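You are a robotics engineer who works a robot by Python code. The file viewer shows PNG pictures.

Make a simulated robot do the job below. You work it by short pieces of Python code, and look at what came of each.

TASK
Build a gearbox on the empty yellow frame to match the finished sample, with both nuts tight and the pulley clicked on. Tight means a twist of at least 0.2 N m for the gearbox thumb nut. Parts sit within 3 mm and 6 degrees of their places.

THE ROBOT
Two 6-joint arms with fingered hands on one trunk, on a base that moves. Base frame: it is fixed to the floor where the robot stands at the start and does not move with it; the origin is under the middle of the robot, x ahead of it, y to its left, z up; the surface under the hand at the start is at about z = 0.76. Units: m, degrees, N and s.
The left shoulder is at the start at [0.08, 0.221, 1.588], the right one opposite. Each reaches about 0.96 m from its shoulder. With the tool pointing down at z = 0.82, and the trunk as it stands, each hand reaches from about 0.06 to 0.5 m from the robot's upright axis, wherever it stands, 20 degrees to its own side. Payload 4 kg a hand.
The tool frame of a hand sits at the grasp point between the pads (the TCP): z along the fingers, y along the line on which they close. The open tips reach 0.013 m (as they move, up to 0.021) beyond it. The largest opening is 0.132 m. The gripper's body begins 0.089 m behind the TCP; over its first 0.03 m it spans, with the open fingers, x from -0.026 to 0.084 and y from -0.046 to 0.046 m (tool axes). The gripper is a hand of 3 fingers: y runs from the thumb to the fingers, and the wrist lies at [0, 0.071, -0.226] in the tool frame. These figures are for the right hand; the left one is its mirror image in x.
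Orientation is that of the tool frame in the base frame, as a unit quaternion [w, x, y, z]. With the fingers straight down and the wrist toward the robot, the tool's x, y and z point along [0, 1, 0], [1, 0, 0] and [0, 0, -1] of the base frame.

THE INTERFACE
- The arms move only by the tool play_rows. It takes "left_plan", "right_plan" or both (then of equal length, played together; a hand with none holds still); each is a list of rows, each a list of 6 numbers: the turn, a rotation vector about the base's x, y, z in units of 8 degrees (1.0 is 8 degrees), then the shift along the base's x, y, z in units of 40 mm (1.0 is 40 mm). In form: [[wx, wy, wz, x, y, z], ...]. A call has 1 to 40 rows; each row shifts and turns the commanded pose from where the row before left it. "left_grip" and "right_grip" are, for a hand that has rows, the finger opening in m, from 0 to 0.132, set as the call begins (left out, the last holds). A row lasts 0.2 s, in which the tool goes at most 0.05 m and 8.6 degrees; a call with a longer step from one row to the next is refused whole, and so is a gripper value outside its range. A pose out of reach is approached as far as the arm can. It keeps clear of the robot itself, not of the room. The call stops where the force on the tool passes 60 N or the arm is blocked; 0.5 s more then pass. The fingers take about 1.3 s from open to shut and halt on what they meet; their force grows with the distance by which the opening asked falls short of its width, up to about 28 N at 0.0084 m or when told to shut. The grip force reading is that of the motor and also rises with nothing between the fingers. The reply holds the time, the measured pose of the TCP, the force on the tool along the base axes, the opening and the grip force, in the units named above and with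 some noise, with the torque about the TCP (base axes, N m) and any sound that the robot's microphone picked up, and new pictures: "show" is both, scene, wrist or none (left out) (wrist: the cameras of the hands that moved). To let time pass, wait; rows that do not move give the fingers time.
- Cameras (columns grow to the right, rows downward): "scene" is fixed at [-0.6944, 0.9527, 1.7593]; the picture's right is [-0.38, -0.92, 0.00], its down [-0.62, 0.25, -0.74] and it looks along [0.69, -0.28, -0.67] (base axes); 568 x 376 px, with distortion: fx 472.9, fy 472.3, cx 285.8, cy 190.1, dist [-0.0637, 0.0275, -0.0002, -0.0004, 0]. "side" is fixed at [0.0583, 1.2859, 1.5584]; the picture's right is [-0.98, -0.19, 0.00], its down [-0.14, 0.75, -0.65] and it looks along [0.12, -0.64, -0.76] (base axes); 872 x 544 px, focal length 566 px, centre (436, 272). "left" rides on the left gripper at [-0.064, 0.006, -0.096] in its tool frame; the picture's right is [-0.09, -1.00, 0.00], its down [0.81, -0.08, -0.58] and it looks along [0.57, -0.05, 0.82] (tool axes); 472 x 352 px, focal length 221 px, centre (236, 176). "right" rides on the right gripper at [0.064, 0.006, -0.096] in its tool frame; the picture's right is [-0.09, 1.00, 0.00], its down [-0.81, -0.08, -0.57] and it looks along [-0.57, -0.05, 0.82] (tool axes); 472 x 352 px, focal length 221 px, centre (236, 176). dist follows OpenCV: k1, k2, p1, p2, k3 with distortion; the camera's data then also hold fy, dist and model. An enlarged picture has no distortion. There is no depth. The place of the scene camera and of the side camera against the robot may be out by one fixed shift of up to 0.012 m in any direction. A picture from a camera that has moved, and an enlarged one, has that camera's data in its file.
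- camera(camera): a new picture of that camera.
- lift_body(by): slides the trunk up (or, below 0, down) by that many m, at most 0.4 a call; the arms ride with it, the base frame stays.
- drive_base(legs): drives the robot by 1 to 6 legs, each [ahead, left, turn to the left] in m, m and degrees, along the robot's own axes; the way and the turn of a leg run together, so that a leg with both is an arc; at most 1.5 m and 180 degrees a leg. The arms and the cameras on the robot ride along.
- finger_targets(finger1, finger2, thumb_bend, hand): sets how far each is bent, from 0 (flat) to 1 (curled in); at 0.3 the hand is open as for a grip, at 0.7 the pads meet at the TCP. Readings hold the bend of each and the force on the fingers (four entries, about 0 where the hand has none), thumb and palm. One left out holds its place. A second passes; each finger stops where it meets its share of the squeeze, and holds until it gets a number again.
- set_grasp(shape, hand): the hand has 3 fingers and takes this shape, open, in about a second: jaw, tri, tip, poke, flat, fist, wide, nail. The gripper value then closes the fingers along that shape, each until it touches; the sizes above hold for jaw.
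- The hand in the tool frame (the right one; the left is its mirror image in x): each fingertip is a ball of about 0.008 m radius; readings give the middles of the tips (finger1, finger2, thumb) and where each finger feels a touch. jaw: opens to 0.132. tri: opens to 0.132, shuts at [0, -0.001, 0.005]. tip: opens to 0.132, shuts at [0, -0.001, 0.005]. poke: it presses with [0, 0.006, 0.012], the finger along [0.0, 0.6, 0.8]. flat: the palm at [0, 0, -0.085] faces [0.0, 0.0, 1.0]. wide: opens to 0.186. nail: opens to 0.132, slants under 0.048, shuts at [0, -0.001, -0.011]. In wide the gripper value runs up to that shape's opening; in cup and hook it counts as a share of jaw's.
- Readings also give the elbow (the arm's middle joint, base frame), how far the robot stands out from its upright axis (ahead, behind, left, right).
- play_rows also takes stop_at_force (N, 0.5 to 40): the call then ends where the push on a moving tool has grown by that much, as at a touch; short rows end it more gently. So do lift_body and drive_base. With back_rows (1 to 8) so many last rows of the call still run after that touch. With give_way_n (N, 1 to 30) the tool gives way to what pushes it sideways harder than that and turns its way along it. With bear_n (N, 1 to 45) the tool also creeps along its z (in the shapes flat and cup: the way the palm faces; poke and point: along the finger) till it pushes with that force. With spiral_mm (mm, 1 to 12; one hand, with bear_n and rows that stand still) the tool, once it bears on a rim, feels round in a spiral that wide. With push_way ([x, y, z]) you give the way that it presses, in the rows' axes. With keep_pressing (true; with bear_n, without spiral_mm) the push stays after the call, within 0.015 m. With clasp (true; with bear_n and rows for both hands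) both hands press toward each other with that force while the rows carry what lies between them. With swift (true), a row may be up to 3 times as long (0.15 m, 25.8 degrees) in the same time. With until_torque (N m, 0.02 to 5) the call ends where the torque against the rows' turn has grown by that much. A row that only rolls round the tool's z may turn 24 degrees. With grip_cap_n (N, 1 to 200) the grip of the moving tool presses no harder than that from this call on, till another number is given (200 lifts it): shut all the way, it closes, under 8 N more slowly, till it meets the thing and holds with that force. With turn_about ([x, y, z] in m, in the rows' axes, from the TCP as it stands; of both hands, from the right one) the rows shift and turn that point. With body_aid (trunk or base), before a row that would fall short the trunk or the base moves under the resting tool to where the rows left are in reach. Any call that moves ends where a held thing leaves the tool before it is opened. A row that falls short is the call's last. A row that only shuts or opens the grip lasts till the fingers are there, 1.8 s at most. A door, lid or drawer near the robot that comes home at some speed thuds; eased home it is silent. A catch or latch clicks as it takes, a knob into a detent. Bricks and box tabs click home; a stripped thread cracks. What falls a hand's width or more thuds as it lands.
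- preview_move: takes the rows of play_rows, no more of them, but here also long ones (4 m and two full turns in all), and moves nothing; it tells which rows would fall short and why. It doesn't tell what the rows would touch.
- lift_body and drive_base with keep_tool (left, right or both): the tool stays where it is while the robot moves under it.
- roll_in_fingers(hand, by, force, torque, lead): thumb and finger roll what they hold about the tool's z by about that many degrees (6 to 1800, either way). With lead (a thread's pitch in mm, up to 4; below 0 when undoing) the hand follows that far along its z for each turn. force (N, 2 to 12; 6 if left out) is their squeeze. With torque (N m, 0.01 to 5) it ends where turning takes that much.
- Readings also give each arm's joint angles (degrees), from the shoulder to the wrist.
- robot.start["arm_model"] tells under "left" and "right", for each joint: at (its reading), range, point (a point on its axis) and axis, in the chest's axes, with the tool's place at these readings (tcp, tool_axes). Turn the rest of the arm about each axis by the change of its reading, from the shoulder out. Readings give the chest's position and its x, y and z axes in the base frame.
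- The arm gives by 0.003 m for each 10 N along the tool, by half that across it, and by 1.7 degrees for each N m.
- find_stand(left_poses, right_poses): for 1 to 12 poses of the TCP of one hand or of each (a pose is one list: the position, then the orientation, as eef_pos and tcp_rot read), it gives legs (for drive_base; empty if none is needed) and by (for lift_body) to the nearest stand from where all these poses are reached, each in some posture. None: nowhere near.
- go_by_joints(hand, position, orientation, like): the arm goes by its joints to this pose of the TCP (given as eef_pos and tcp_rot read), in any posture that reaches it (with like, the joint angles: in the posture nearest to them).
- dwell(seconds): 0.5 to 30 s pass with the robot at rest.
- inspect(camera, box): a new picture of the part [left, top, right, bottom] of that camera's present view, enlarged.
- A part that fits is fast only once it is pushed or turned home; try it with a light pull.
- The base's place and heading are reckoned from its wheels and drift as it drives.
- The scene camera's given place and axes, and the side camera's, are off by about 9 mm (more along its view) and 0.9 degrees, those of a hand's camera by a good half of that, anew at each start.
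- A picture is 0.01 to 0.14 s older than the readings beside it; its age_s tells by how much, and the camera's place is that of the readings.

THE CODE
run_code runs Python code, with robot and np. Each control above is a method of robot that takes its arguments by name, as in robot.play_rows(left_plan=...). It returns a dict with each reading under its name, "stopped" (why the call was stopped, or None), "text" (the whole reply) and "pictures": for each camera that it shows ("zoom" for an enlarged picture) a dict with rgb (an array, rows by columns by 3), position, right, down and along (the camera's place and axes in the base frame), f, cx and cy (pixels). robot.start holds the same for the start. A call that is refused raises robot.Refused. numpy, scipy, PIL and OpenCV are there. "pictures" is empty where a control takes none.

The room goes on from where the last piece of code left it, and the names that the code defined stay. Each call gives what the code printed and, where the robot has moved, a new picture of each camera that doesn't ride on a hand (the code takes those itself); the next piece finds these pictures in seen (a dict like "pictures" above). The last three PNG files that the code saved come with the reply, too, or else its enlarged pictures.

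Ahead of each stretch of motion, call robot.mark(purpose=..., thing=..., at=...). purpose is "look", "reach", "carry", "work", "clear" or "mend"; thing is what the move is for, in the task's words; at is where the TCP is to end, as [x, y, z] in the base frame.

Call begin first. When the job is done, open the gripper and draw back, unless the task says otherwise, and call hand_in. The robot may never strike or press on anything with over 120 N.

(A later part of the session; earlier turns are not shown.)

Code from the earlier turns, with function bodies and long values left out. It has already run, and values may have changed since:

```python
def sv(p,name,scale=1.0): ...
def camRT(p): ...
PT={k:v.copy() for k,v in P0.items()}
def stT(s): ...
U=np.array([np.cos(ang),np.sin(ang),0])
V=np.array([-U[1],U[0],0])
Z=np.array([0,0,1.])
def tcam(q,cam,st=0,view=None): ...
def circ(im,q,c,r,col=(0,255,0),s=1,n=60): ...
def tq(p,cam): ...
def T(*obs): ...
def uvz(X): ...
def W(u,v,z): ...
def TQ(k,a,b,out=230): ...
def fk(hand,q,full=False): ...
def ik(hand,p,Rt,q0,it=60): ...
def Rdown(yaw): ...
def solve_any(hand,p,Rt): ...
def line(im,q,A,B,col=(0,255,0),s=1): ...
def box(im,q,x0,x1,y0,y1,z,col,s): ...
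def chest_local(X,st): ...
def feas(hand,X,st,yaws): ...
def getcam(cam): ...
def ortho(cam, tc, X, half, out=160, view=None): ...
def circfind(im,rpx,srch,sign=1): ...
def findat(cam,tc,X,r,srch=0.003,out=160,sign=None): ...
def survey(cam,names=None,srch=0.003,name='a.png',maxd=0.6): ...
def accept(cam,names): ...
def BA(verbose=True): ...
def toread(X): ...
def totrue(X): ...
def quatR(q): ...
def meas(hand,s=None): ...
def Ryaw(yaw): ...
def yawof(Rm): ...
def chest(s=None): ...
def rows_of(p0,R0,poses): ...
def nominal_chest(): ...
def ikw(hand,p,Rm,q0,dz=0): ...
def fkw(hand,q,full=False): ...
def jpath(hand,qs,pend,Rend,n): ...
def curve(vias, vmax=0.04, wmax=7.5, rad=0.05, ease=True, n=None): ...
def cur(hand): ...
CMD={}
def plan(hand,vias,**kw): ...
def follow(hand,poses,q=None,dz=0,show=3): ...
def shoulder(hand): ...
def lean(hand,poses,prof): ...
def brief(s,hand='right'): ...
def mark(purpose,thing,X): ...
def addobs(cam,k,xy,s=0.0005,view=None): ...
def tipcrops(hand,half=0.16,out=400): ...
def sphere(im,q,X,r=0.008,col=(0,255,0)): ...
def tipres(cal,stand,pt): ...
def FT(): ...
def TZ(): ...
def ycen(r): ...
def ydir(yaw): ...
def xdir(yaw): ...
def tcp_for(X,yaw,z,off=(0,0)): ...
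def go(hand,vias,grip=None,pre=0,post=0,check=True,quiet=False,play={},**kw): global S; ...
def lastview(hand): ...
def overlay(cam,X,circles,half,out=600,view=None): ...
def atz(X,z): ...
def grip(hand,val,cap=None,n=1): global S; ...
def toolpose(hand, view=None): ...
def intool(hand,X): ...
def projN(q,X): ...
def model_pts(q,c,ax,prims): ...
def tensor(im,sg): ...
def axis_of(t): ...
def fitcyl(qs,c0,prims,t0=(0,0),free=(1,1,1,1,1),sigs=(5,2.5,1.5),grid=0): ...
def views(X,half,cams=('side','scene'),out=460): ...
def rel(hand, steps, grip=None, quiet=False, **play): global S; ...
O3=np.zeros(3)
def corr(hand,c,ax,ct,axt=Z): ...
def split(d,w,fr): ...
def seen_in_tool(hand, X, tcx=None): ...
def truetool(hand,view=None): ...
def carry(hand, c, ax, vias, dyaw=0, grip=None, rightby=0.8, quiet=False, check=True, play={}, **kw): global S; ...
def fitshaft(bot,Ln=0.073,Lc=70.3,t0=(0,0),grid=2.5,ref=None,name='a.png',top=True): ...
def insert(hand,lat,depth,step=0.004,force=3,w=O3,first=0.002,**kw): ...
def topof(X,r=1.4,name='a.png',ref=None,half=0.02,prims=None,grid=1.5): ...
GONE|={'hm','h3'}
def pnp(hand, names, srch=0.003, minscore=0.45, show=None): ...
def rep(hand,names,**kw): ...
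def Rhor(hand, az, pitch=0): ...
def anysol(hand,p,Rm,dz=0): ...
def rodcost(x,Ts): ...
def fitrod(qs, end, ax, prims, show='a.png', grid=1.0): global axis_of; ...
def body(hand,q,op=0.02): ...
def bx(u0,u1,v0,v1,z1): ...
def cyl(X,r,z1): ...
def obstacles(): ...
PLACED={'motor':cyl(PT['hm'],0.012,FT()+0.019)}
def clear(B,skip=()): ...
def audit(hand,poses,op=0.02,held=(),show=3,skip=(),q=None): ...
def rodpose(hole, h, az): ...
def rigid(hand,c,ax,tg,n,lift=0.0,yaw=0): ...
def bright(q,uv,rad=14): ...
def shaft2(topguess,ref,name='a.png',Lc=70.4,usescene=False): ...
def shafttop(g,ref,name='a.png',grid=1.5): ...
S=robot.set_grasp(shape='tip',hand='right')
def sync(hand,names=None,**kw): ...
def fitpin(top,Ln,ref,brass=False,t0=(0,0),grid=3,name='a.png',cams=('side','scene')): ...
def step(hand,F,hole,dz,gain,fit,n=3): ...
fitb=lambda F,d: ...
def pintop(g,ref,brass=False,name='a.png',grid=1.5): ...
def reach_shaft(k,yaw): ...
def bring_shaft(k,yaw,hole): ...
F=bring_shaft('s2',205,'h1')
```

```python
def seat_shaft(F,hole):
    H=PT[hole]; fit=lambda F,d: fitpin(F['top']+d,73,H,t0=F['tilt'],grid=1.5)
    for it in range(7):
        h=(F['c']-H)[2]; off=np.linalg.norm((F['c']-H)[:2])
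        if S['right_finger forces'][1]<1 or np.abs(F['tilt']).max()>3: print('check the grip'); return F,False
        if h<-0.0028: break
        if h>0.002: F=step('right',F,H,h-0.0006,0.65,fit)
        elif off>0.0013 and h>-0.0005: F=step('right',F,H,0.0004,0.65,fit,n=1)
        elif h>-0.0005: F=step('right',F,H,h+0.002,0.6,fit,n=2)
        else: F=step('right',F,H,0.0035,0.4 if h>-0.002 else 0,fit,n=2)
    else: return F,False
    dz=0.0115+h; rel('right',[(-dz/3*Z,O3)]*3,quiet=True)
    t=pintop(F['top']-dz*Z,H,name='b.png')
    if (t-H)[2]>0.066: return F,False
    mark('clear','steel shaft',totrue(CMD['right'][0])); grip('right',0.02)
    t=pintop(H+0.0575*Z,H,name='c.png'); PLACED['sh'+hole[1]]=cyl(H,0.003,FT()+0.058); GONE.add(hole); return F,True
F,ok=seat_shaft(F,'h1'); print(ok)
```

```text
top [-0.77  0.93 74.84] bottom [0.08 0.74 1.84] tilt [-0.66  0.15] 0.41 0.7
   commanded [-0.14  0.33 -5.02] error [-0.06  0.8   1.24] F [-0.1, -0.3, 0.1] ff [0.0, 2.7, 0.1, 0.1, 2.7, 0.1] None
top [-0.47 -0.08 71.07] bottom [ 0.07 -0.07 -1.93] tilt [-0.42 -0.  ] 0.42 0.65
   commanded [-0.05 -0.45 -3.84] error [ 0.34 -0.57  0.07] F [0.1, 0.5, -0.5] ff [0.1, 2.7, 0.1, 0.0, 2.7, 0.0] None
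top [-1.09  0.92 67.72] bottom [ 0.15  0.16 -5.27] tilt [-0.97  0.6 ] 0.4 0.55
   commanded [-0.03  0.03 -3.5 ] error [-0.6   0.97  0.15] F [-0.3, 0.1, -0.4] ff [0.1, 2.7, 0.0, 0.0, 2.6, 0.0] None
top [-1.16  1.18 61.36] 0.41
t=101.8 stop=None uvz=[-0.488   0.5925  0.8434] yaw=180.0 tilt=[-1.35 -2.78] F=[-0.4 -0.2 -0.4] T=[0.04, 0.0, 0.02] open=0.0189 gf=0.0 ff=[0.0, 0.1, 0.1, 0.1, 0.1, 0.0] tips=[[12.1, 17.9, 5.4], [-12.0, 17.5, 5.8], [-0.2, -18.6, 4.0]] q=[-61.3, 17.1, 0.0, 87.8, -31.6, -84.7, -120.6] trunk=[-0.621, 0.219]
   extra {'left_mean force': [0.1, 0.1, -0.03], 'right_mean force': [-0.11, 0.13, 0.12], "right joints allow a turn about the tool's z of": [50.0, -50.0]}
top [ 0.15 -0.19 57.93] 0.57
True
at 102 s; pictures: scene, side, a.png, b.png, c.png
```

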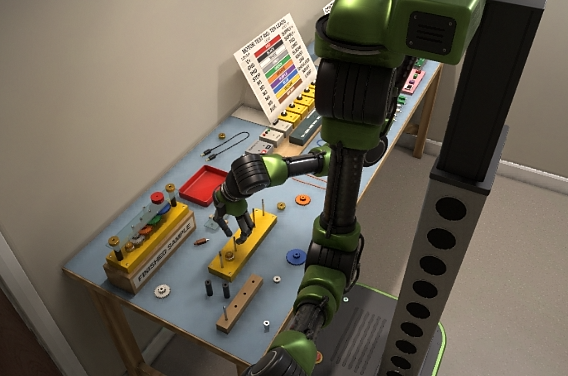

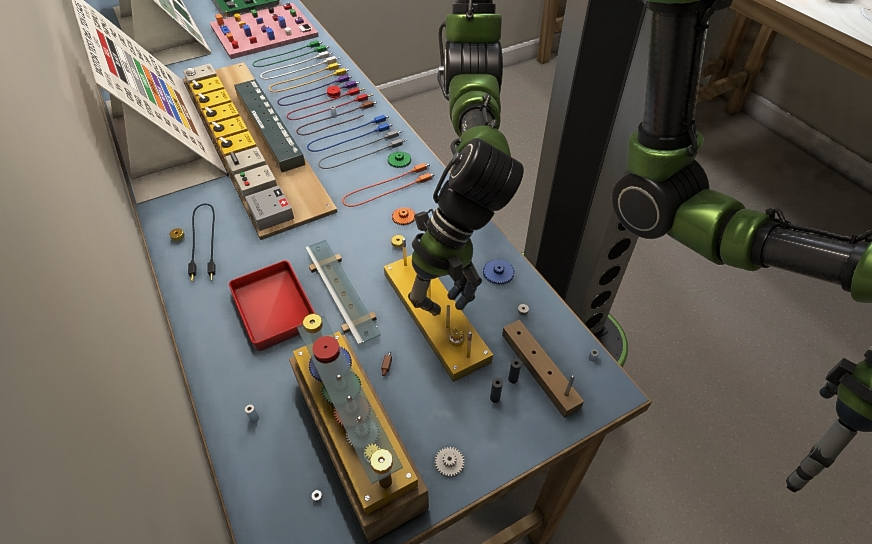

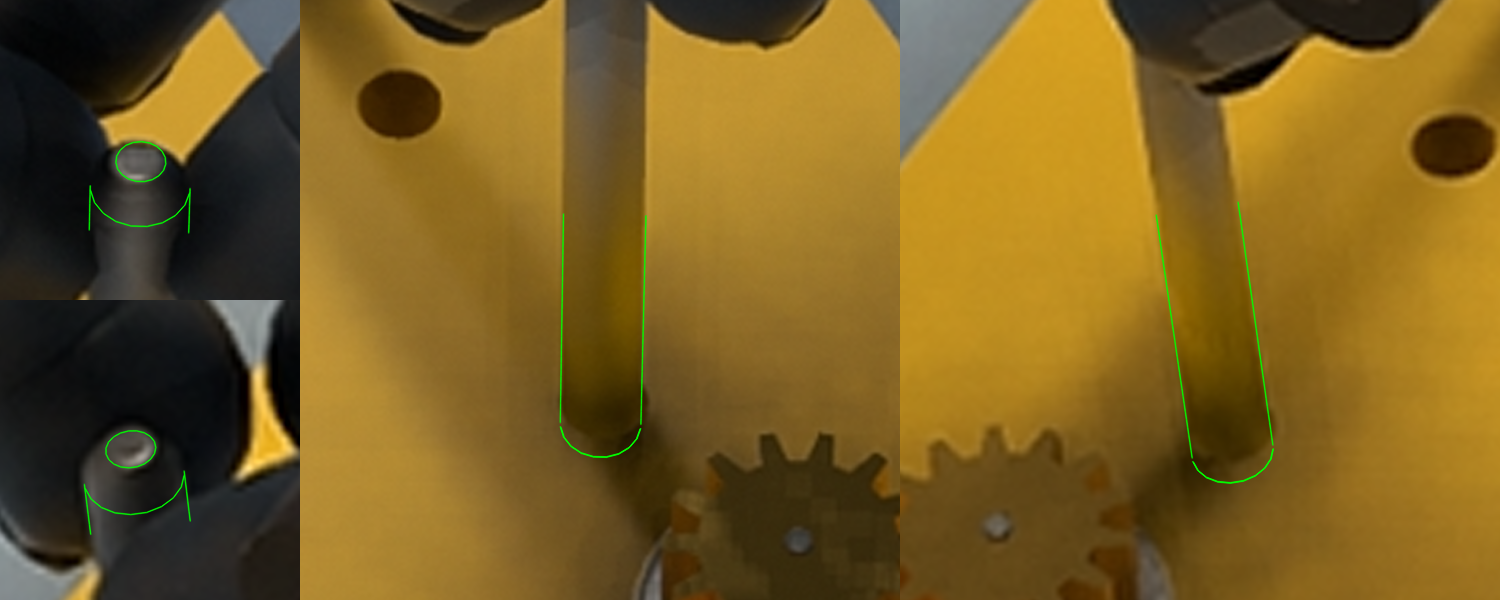

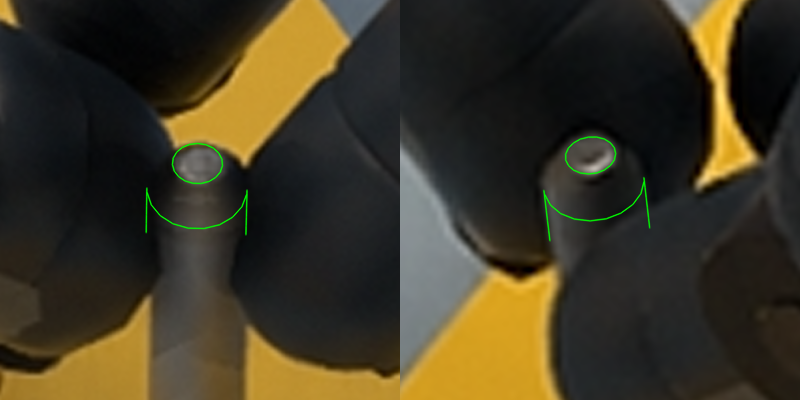

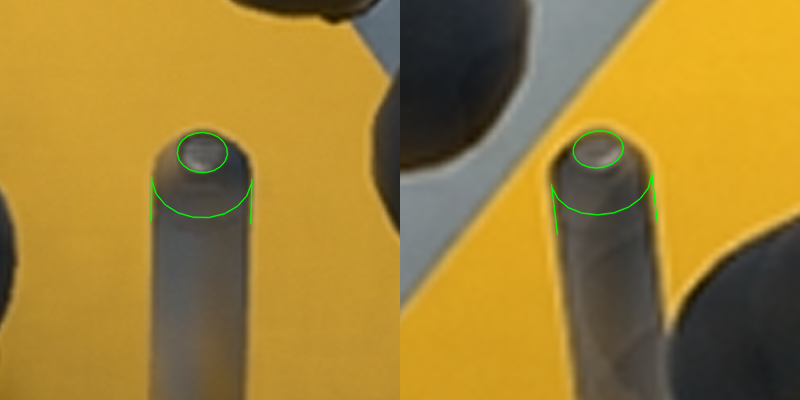

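```python
e=reach_shaft('s3',210)
```

```text
11 rows; off target mm [ 1.  -1.8 -1.8]
t=104.3 stop=None uvz=[-0.6786  0.4966  0.8329] yaw=209.6 tilt=[-0.13 -0.56] F=[ 0.6  0.1 -0.8] T=[0.0, -0.02, -0.04] open=0.0201 gf=0.1 ff=[0.0, 0.0, 0.1, 0.0, 0.0, 0.1] tips=[[12.1, 17.9, 5.4], [-12.4, 17.3, 4.7], [-0.2, -18.6, 4.0]] q=[-76.6, 38.6, 0.0, 51.5, -31.0, -64.0, -125.4] trunk=[-0.621, 0.219]
   extra {"right joints allow a turn about the tool's z of": [40.0, -30.0]}
true [-680.56  497.47  835.15] tilt [-0.2  -0.52] yaw 209.58 | read [-678.6  496.6  832.9] | cmd [-679.6  498.5  834.7] [] 0
shaft in tool [-4.4124 -0.6426  4.0293]
at 104 s; pictures: scene, side, b.png
```

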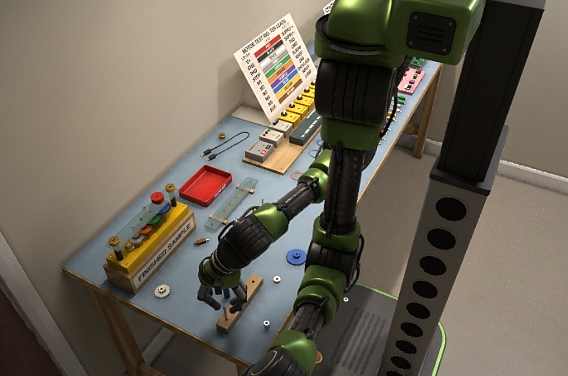

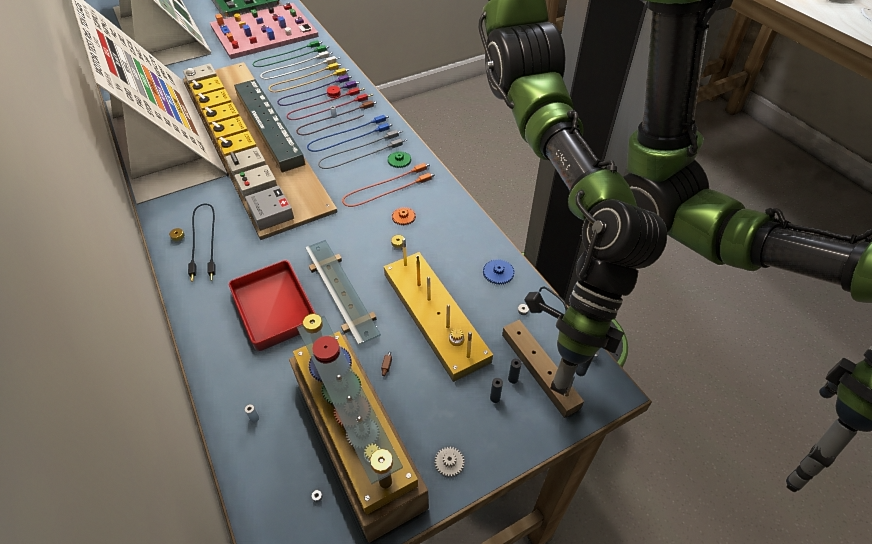

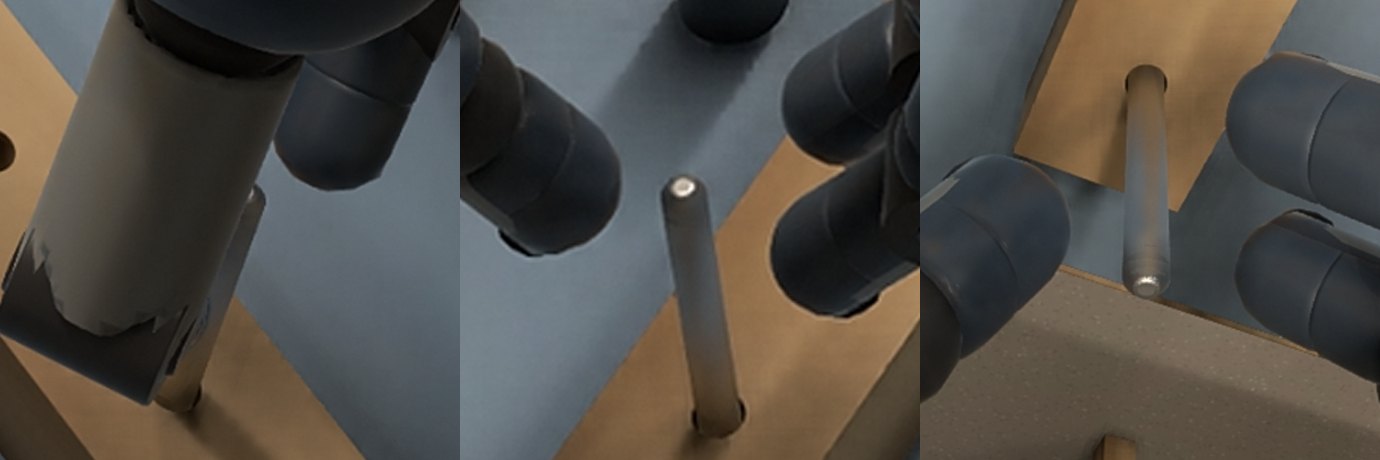

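```python
CMD['right']=(toread(tcp_for(PT['s3'],209.6,PT['s3'][2]-0.0042,(-0.0059,-0.0005))),CMD['right'][1])
def bring_shaft(k,yaw,hole):
    grip('right',0.0,7); GONE.add(k)
    mark('carry','steel shaft',tcp_for(PT[hole],180,FT()+0.075,(-0.006,0)))
    top=PT[k]; ax=Z-0.03*xdir(yaw)+0.048*ydir(yaw); ax/=np.linalg.norm(ax); foot=top-0.008*Z-0.065*ax; tg=PT[hole]+0.005*Z
    rel('right',[(0.005*Z,O3),(0.009*Z,O3),(0.011*Z,O3)],quiet=True)
    if S['right_finger forces'][1]<1: brief(S); raise Exception('lost')
    foot=foot+0.025*Z
    carry('right',foot,ax,[(atz(foot,FT()+0.03),0),(tg+0.022*Z-0.04*V-0.004*U,180-yaw),(tg+0.012*Z,180-yaw),(tg,180-yaw)],rad=[0.012,0.025,0.008],vmax=0.024)
    return fitpin(tg+0.073*Z,73,PT[hole],grid=2.5)
F=bring_shaft('s3',209.6,'h2')
```

```text
t=105.7 stop=None uvz=[-0.6785  0.4967  0.8328] yaw=209.6 tilt=[-0.13 -0.56] F=[0.9 0.5 0. ] T=[0.0, 0.01, -0.02] open=0.0 gf=7.1 ff=[0.1, 4.0, 0.0, 0.0, 4.9, 0.0] tips=[[12.0, 3.9, 4.4], [-12.2, 9.1, 4.6], [-0.5, -6.4, 2.7]] q=[-76.6, 38.5, 0.0, 51.6, -31.0, -64.0, -125.4] trunk=[-0.621, 0.219]
   extra {'left_mean force': [0.01, -0.08, -0.03], 'right_mean force': [0.08, 0.03, 0.09], 'right_touch': [None, [-0.0082, 0.0049, 0.0049], [-0.0017, 0.001, 0.0038]], "right joints allow a turn about the tool's z of": [40.0, -30.0]}
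14 rows; off target mm [ 0.5  1.1 -1.1]
t=110.1 stop=None uvz=[-0.4555  0.5922  0.8595] yaw=180.2 tilt=[-1.81 -2.88] F=[-0.3 -0.2 -0.8] T=[0.01, -0.02, -0.03] open=0.0 gf=7.1 ff=[0.0, 4.2, 0.0, 0.0, 5.1, 0.1] tips=[[12.0, 3.9, 4.4], [-12.2, 9.1, 4.6], [-0.5, -6.4, 2.7]] q=[-59.2, 13.3, 0.0, 96.1, -30.3, -87.3, -124.6] trunk=[-0.621, 0.219]
   extra {'right_touch': [None, [-0.0083, 0.0048, 0.0035], [-0.0016, -0.0003, 0.0039]], "right joints allow a turn about the tool's z of": [50.0, -40.0]}
top [ 0.5  -1.85 79.49] bottom [-0.05 -0.11  6.51] tilt [ 0.43 -1.37] 0.46 0.64
at 110 s; pictures: scene, side, a.png
```

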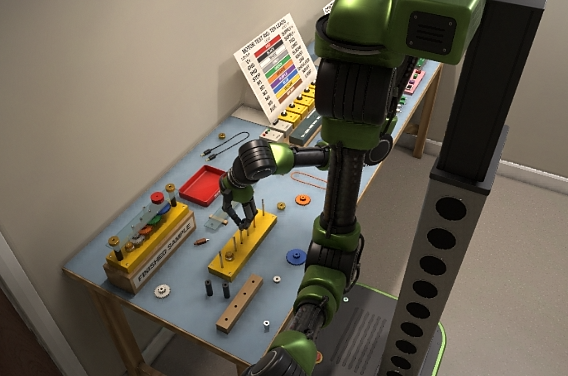

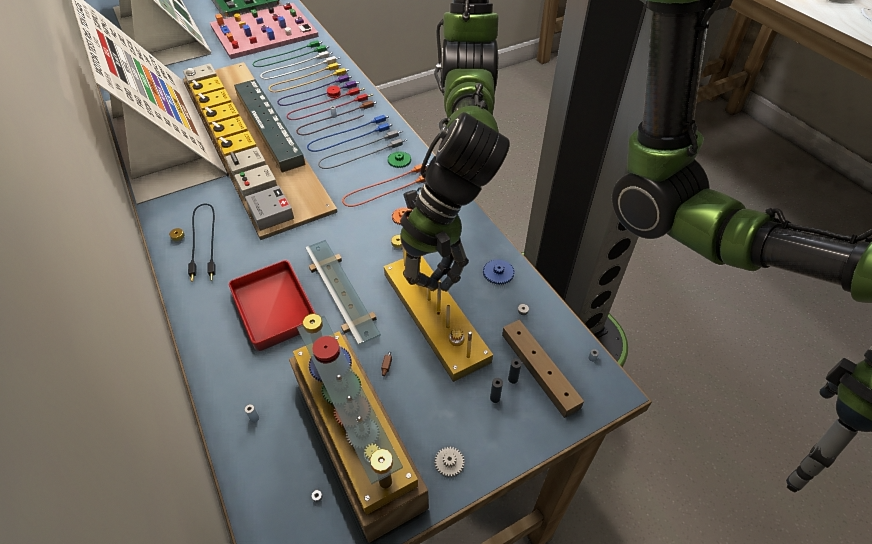

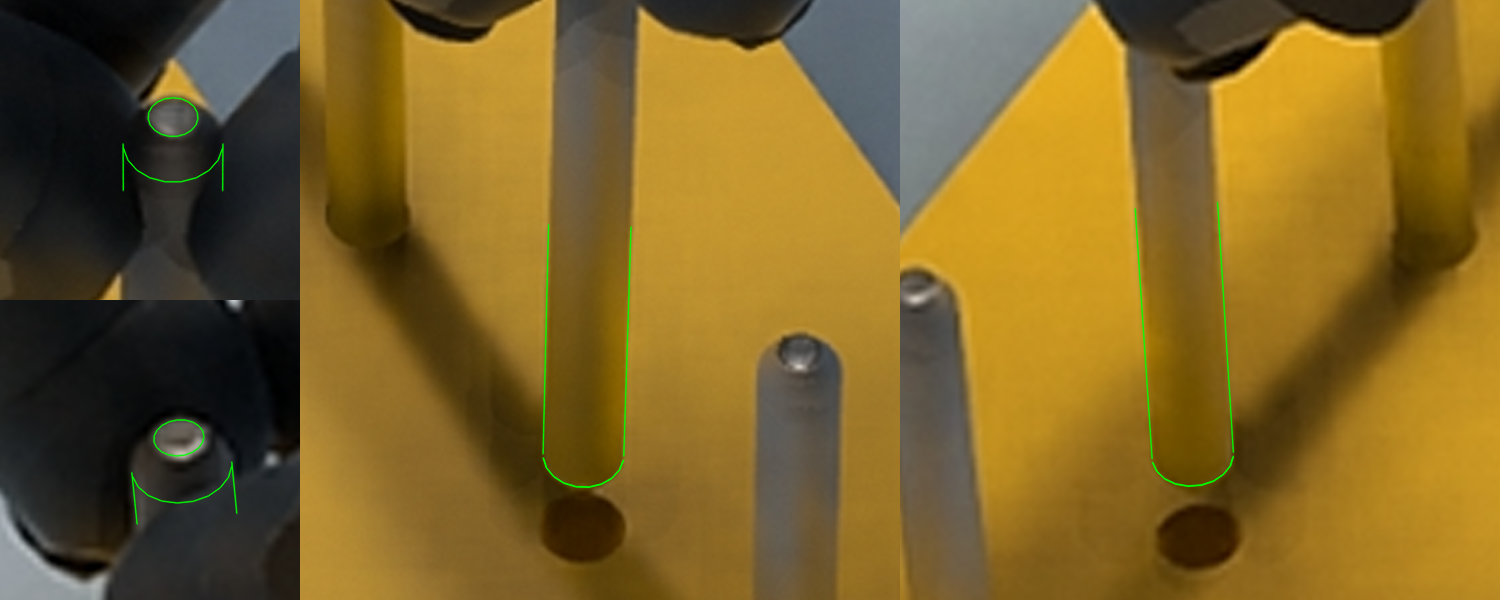

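```python
d,w=corr('right',F['c'],F['ax'],PT['h2']+0.0009*Z)
rel('right',split(d,w,[0.4,0.35,0.25,0]),quiet=True)
F=fitpin(PT['h2']+0.074*Z,73,PT['h2'],grid=1.5)
F,ok=seat_shaft(F,'h2'); print(ok)
```

```text
top [-0.38 -0.14 74.3 ] bottom [-0.7   0.03  1.3 ] tilt [ 0.25 -0.13] 0.46 0.58
top [ 0.64  0.94 72.76] bottom [-2.65 -1.8  -0.12] tilt [2.59 2.16] 0.49 0.56
   commanded [ 0.42 -0.02 -3.3 ] error [0.6  1.1  1.76] F [0.8, 0.2, 2.4] ff [0.0, 4.7, 0.0, 0.1, 5.7, 0.1] None
top [ 2.76  2.32 72.16] bottom [-2.59 -1.78 -0.53] tilt [4.21 3.23] 0.48 0.57
   commanded [ 1.72  1.17 -0.4 ] error [ 0.4   0.21 -0.2 ] F [1.0, -0.7, 2.9] ff [0.0, 5.3, 0.0, 0.0, 6.1, 0.1] None
check the grip
False
at 112 s; pictures: scene, side, a.png
```

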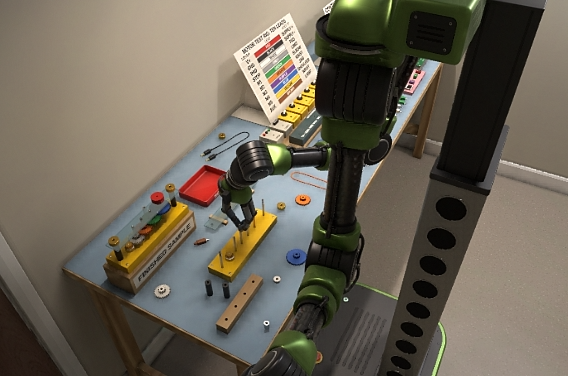

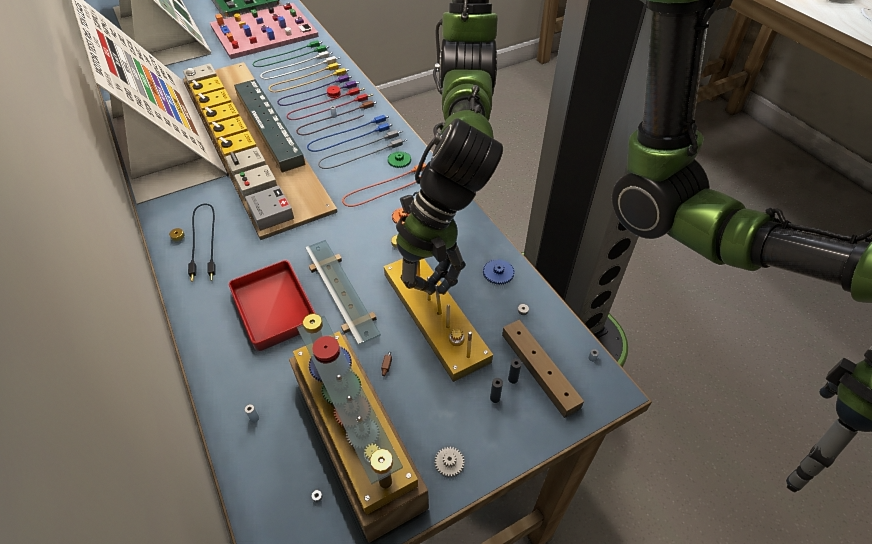

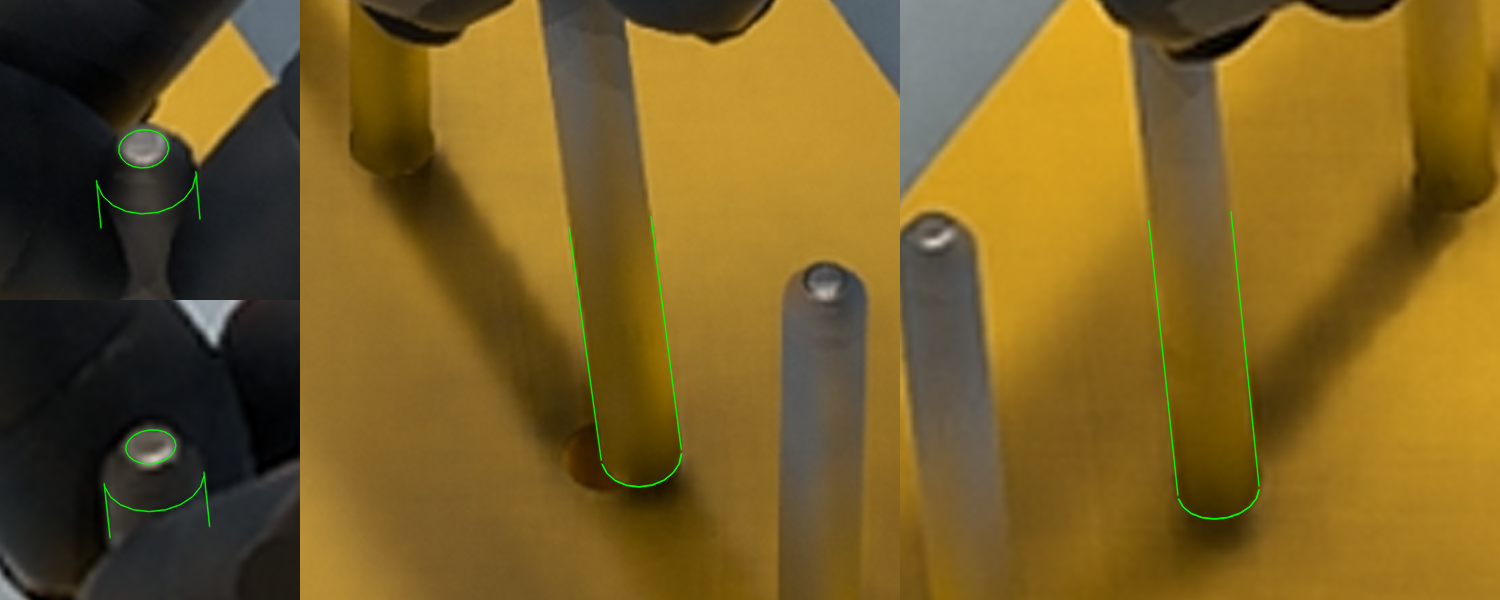

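```python
brief(S)
mark('mend','steel shaft',totrue(CMD['right'][0])+0.004*Z)
rel('right',[(0.002*Z,O3),(0.002*Z,O3),(O3,O3)])
F=fitpin(F['top']+0.0025*Z,73,PT['h2'],t0=(2,1.5),grid=1.5)
```

```text
t=112.3 stop=None uvz=[-0.4543  0.5956  0.8525] yaw=180.1 tilt=[-1.69 -4.21] F=[1.2 0.3 2.9] T=[0.01, 0.02, 0.03] open=0.0 gf=7.0 ff=[0.0, 5.3, 0.0, 0.0, 6.1, 0.1] tips=[[12.0, 3.9, 4.4], [-13.0, 7.4, 4.0], [0.7, -6.3, 3.8]] q=[-58.2, 13.6, 0.0, 94.5, -29.0, -86.6, -124.9] trunk=[-0.621, 0.219]
   extra {'right_touch': [None, [-0.0079, 0.004, 0.0044], [-0.0033, -0.0013, 0.0047]], "right joints allow a turn about the tool's z of": [50.0, -40.0]}
t=113.1 stop=None uvz=[-0.4551  0.5945  0.8556] yaw=180.1 tilt=[-1.69 -4.21] F=[-0.3  0.3 -0.6] T=[0.0, 0.03, 0.0] open=0.0 gf=7.2 ff=[0.1, 4.7, 0.0, 0.0, 5.5, 0.0] tips=[[12.0, 3.9, 4.4], [-13.0, 7.4, 4.0], [0.7, -6.3, 3.8]] q=[-58.3, 13.7, 0.0, 94.9, -29.0, -87.1, -125.0] trunk=[-0.621, 0.219]
   extra {'right_touch': [None, [-0.0077, 0.0041, 0.0037], [-0.003, -0.0007, 0.0037]], "right joints allow a turn about the tool's z of": [50.0, -40.0]}
top [ 2.24  1.92 74.02] bottom [-1.8  -1.55  1.21] tilt [3.18 2.72] 0.47 0.56
at 113 s; pictures: scene, side, a.png
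```

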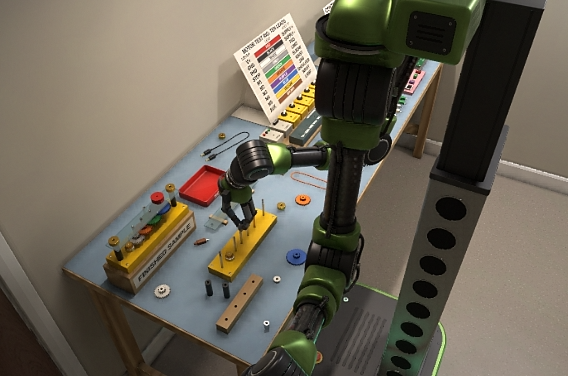

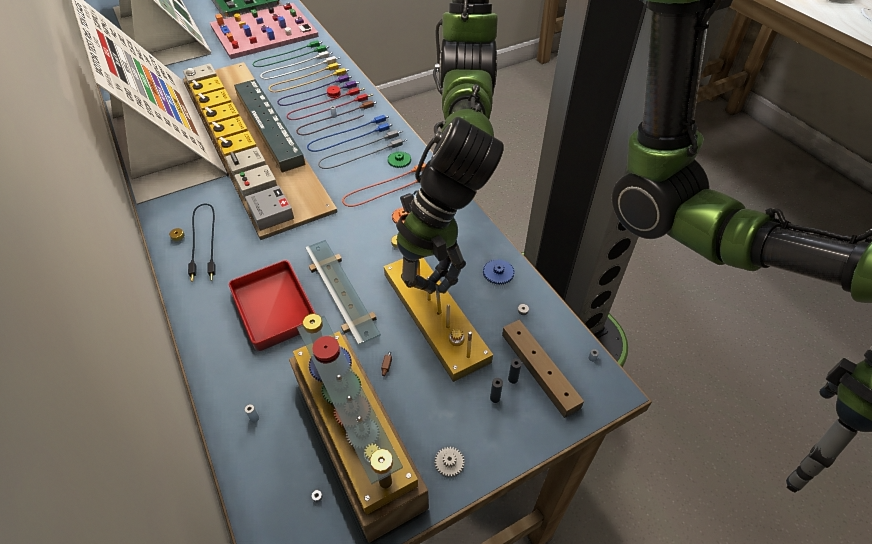

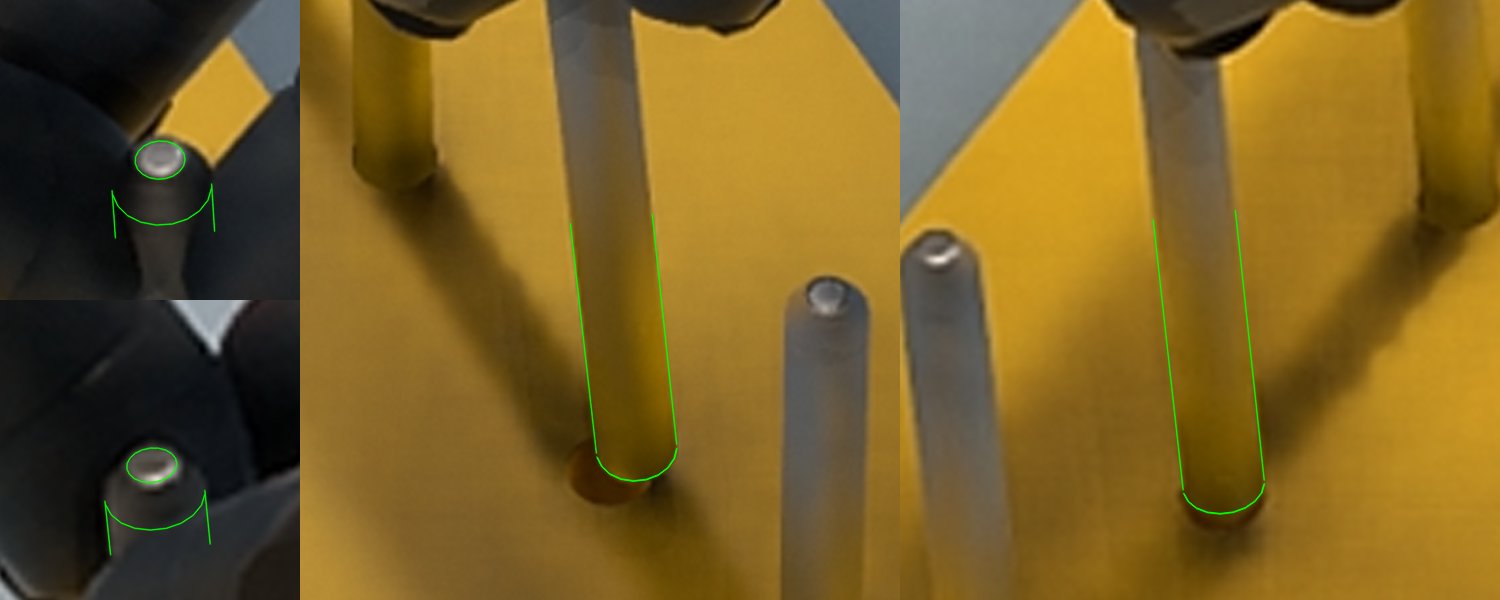

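```python
d,w=corr('right',F['c'],F['ax'],PT['h2']+0.0014*Z); print(uvz(d)*1000,np.degrees(w))
rel('right',split(d,w,[0.4,0.35,0.25,0,0]))
F=fitpin(PT['h2']+0.0744*Z,73,PT['h2'],grid=1.5)
```

```text
[-1.9385 -1.6571  0.73  ] [-0.7146 -4.122   0.    ]
t=114.2 stop=None uvz=[-0.4563  0.5937  0.8567] yaw=180.0 tilt=[ 1.5  -1.57] F=[0.1 0.1 0. ] T=[0.01, -0.01, -0.01] open=0.0 gf=7.2 ff=[0.0, 4.7, 0.1, 0.0, 5.7, 0.1] tips=[[12.0, 3.9, 4.4], [-13.0, 7.4, 4.0], [0.7, -6.3, 3.8]] q=[-60.6, 14.6, 0.0, 93.4, -33.6, -88.1, -124.6] trunk=[-0.621, 0.219]
   extra {'left_mean force': [-0.31, 0.14, -0.13], 'right_mean force': [-0.36, 0.33, -0.07], 'right_touch': [None, [-0.008, 0.0041, 0.0047], [-0.0034, -0.0011, 0.0038]], "right joints allow a turn about the tool's z of": [50.0, -40.0]}
top [-0.04  0.38 75.17] bottom [-0.41  0.55  2.18] tilt [ 0.29 -0.13] 0.47 0.6
at 114 s; pictures: scene, side, a.png
```

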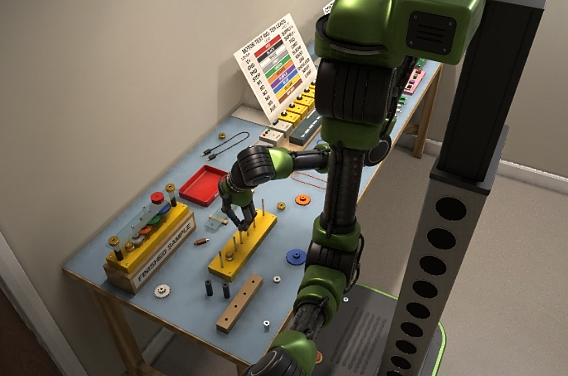

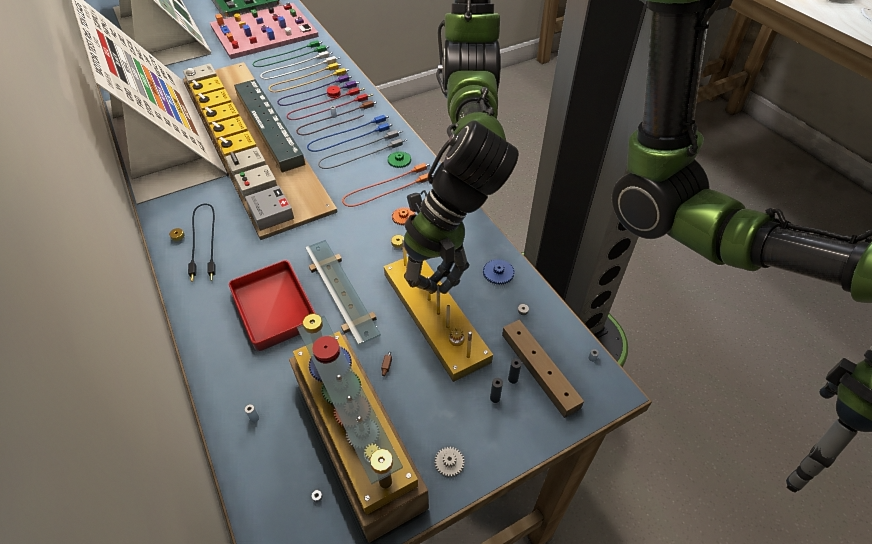

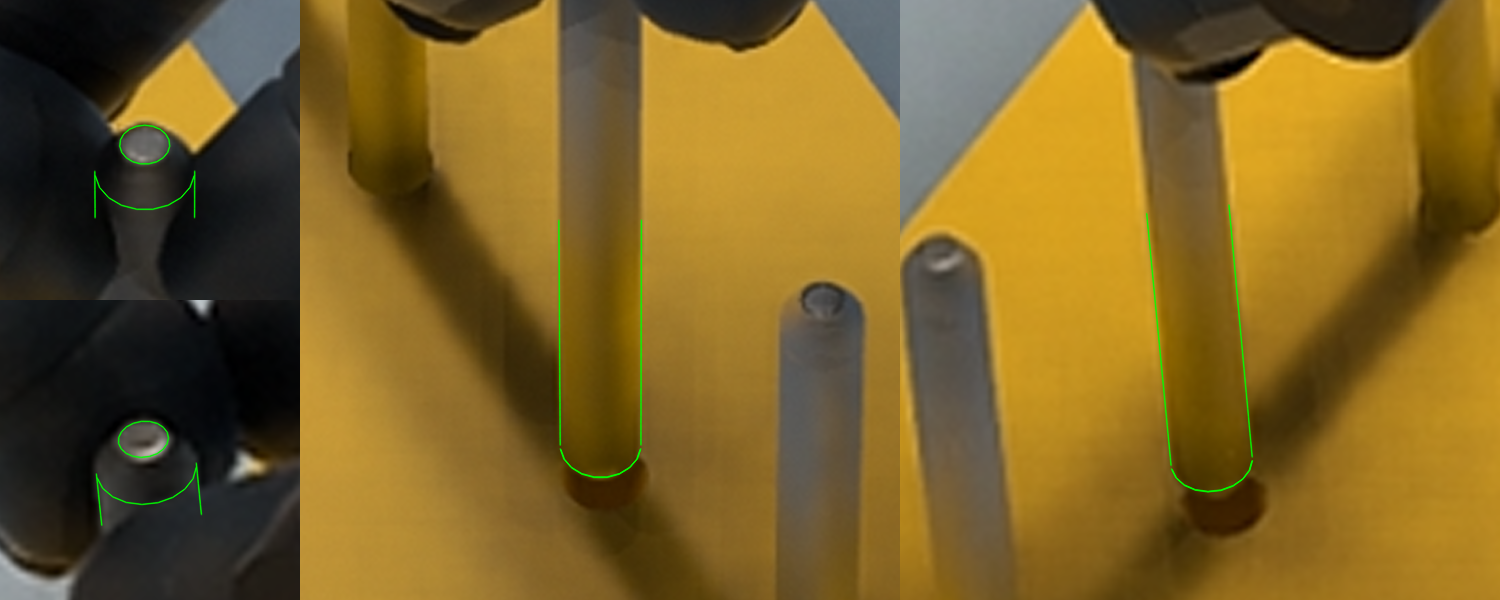

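```python
H=PT['h2']; fit=lambda F,d: fitpin(F['top']+d,73,H,t0=F['tilt'],grid=1.5)
F=step('right',F,H,0.002,0.55,fit,n=2)
if np.linalg.norm((F['c']-H)[:2])<0.0011:
    F=step('right',F,H,(F['c']-H)[2]+0.0018,0.5,fit,n=2)
```

```text
top [ 0.82 -0.26 73.59] bottom [ 0.82 -0.08  0.59] tilt [ 0.   -0.14] 0.46 0.59
   commanded [ 0.23 -0.3  -2.  ] error [ 0.63 -0.34  0.42] F [-0.6, 0.6, -0.1] ff [0.0, 4.6, 0.2, 0.1, 5.8, 0.1] None
top [-0.19  0.77 70.85] bottom [-0.01  0.16 -2.15] tilt [-0.14  0.48] 0.46 0.6
   commanded [-0.41  0.04 -2.39] error [-0.6   0.99 -0.35] F [0.2, -0.3, -0.4] ff [0.0, 4.7, 0.0, 0.0, 5.9, 0.0] None
at 116 s; pictures: scene, side, a.png
```

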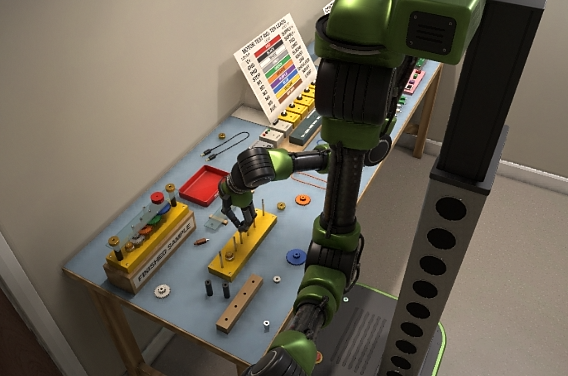

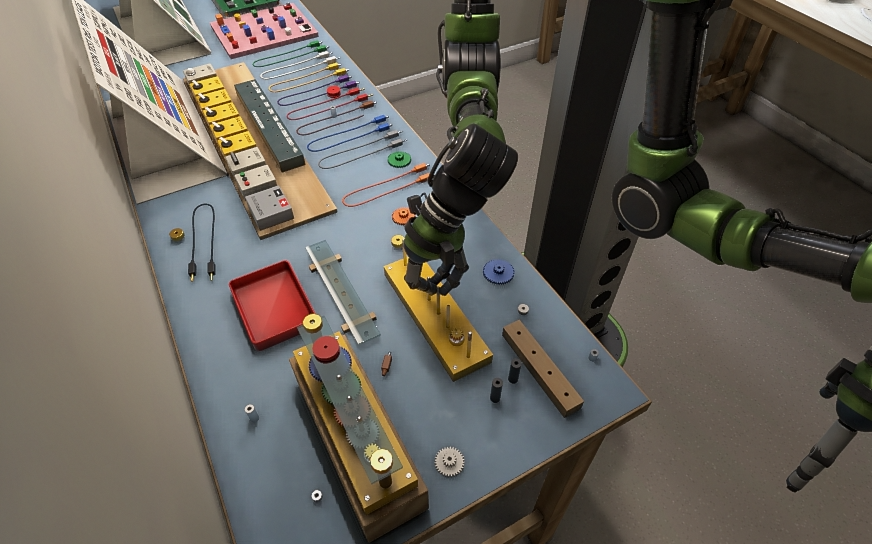

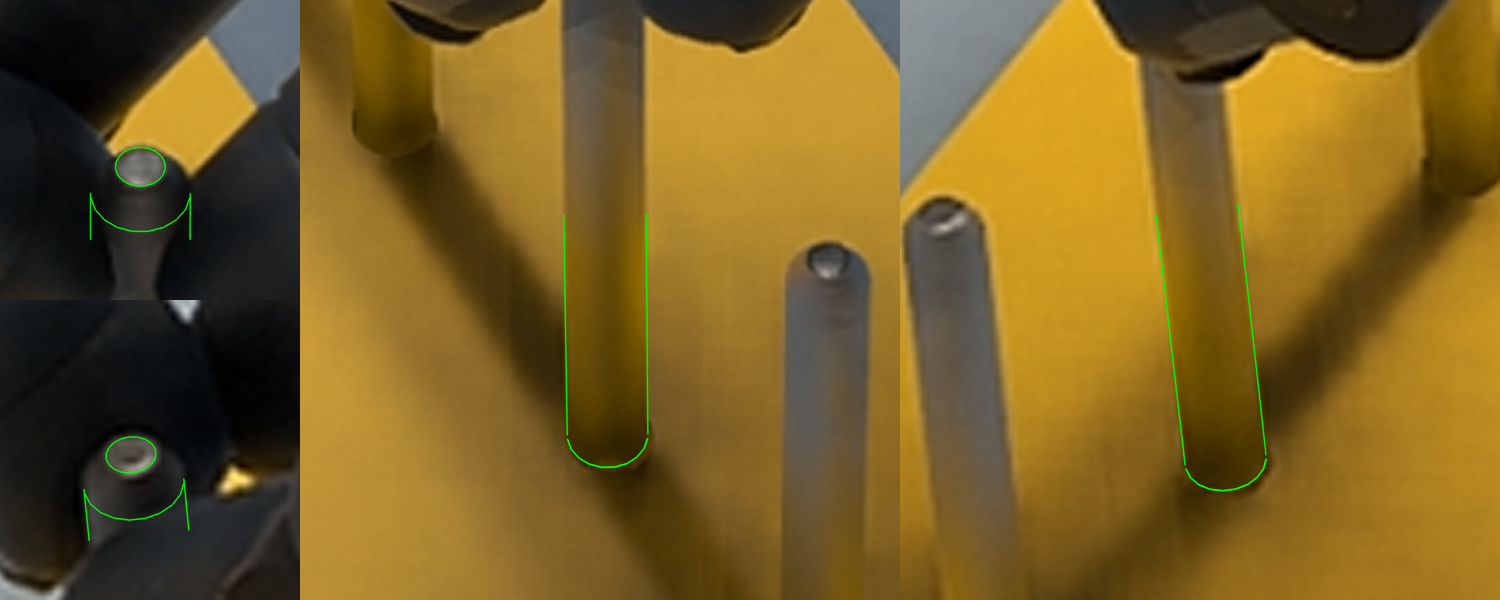

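```python
F,ok=seat_shaft(F,'h2'); print(ok)
```

```text
top [-0.52  0.19 67.63] bottom [-0.06  0.05 -5.37] tilt [-0.36  0.11] 0.47 0.53
   commanded [ 0.   0.  -3.5] error [-0.33 -0.58  0.28] F [0.2, -1.2, -0.8] ff [0.0, 4.7, 0.0, 0.0, 5.8, 0.0] None
top [ 0.18  0.64 60.95] 0.48
t=118.7 stop=None uvz=[-0.4569  0.5947  0.8419] yaw=180.0 tilt=[ 1.5  -1.57] F=[-0.8  0.3 -0.1] T=[-0.03, 0.03, -0.02] open=0.0206 gf=0.0 ff=[0.0, 0.1, 0.0, 0.0, 0.1, 0.1] tips=[[12.4, 16.8, 4.2], [-12.2, 18.4, 4.4], [0.0, -19.2, 3.3]] q=[-60.5, 14.1, 0.0, 91.5, -33.7, -86.2, -123.4] trunk=[-0.621, 0.219]
   extra {'left_mean force': [0.05, -0.13, 0.14], 'right_mean force': [0.01, 0.06, -0.3], "right joints allow a turn about the tool's z of": [50.0, -40.0]}
top [ 0.16  0.06 57.96] 0.58
True
at 119 s; pictures: scene, side, a.png, b.png, c.png
```

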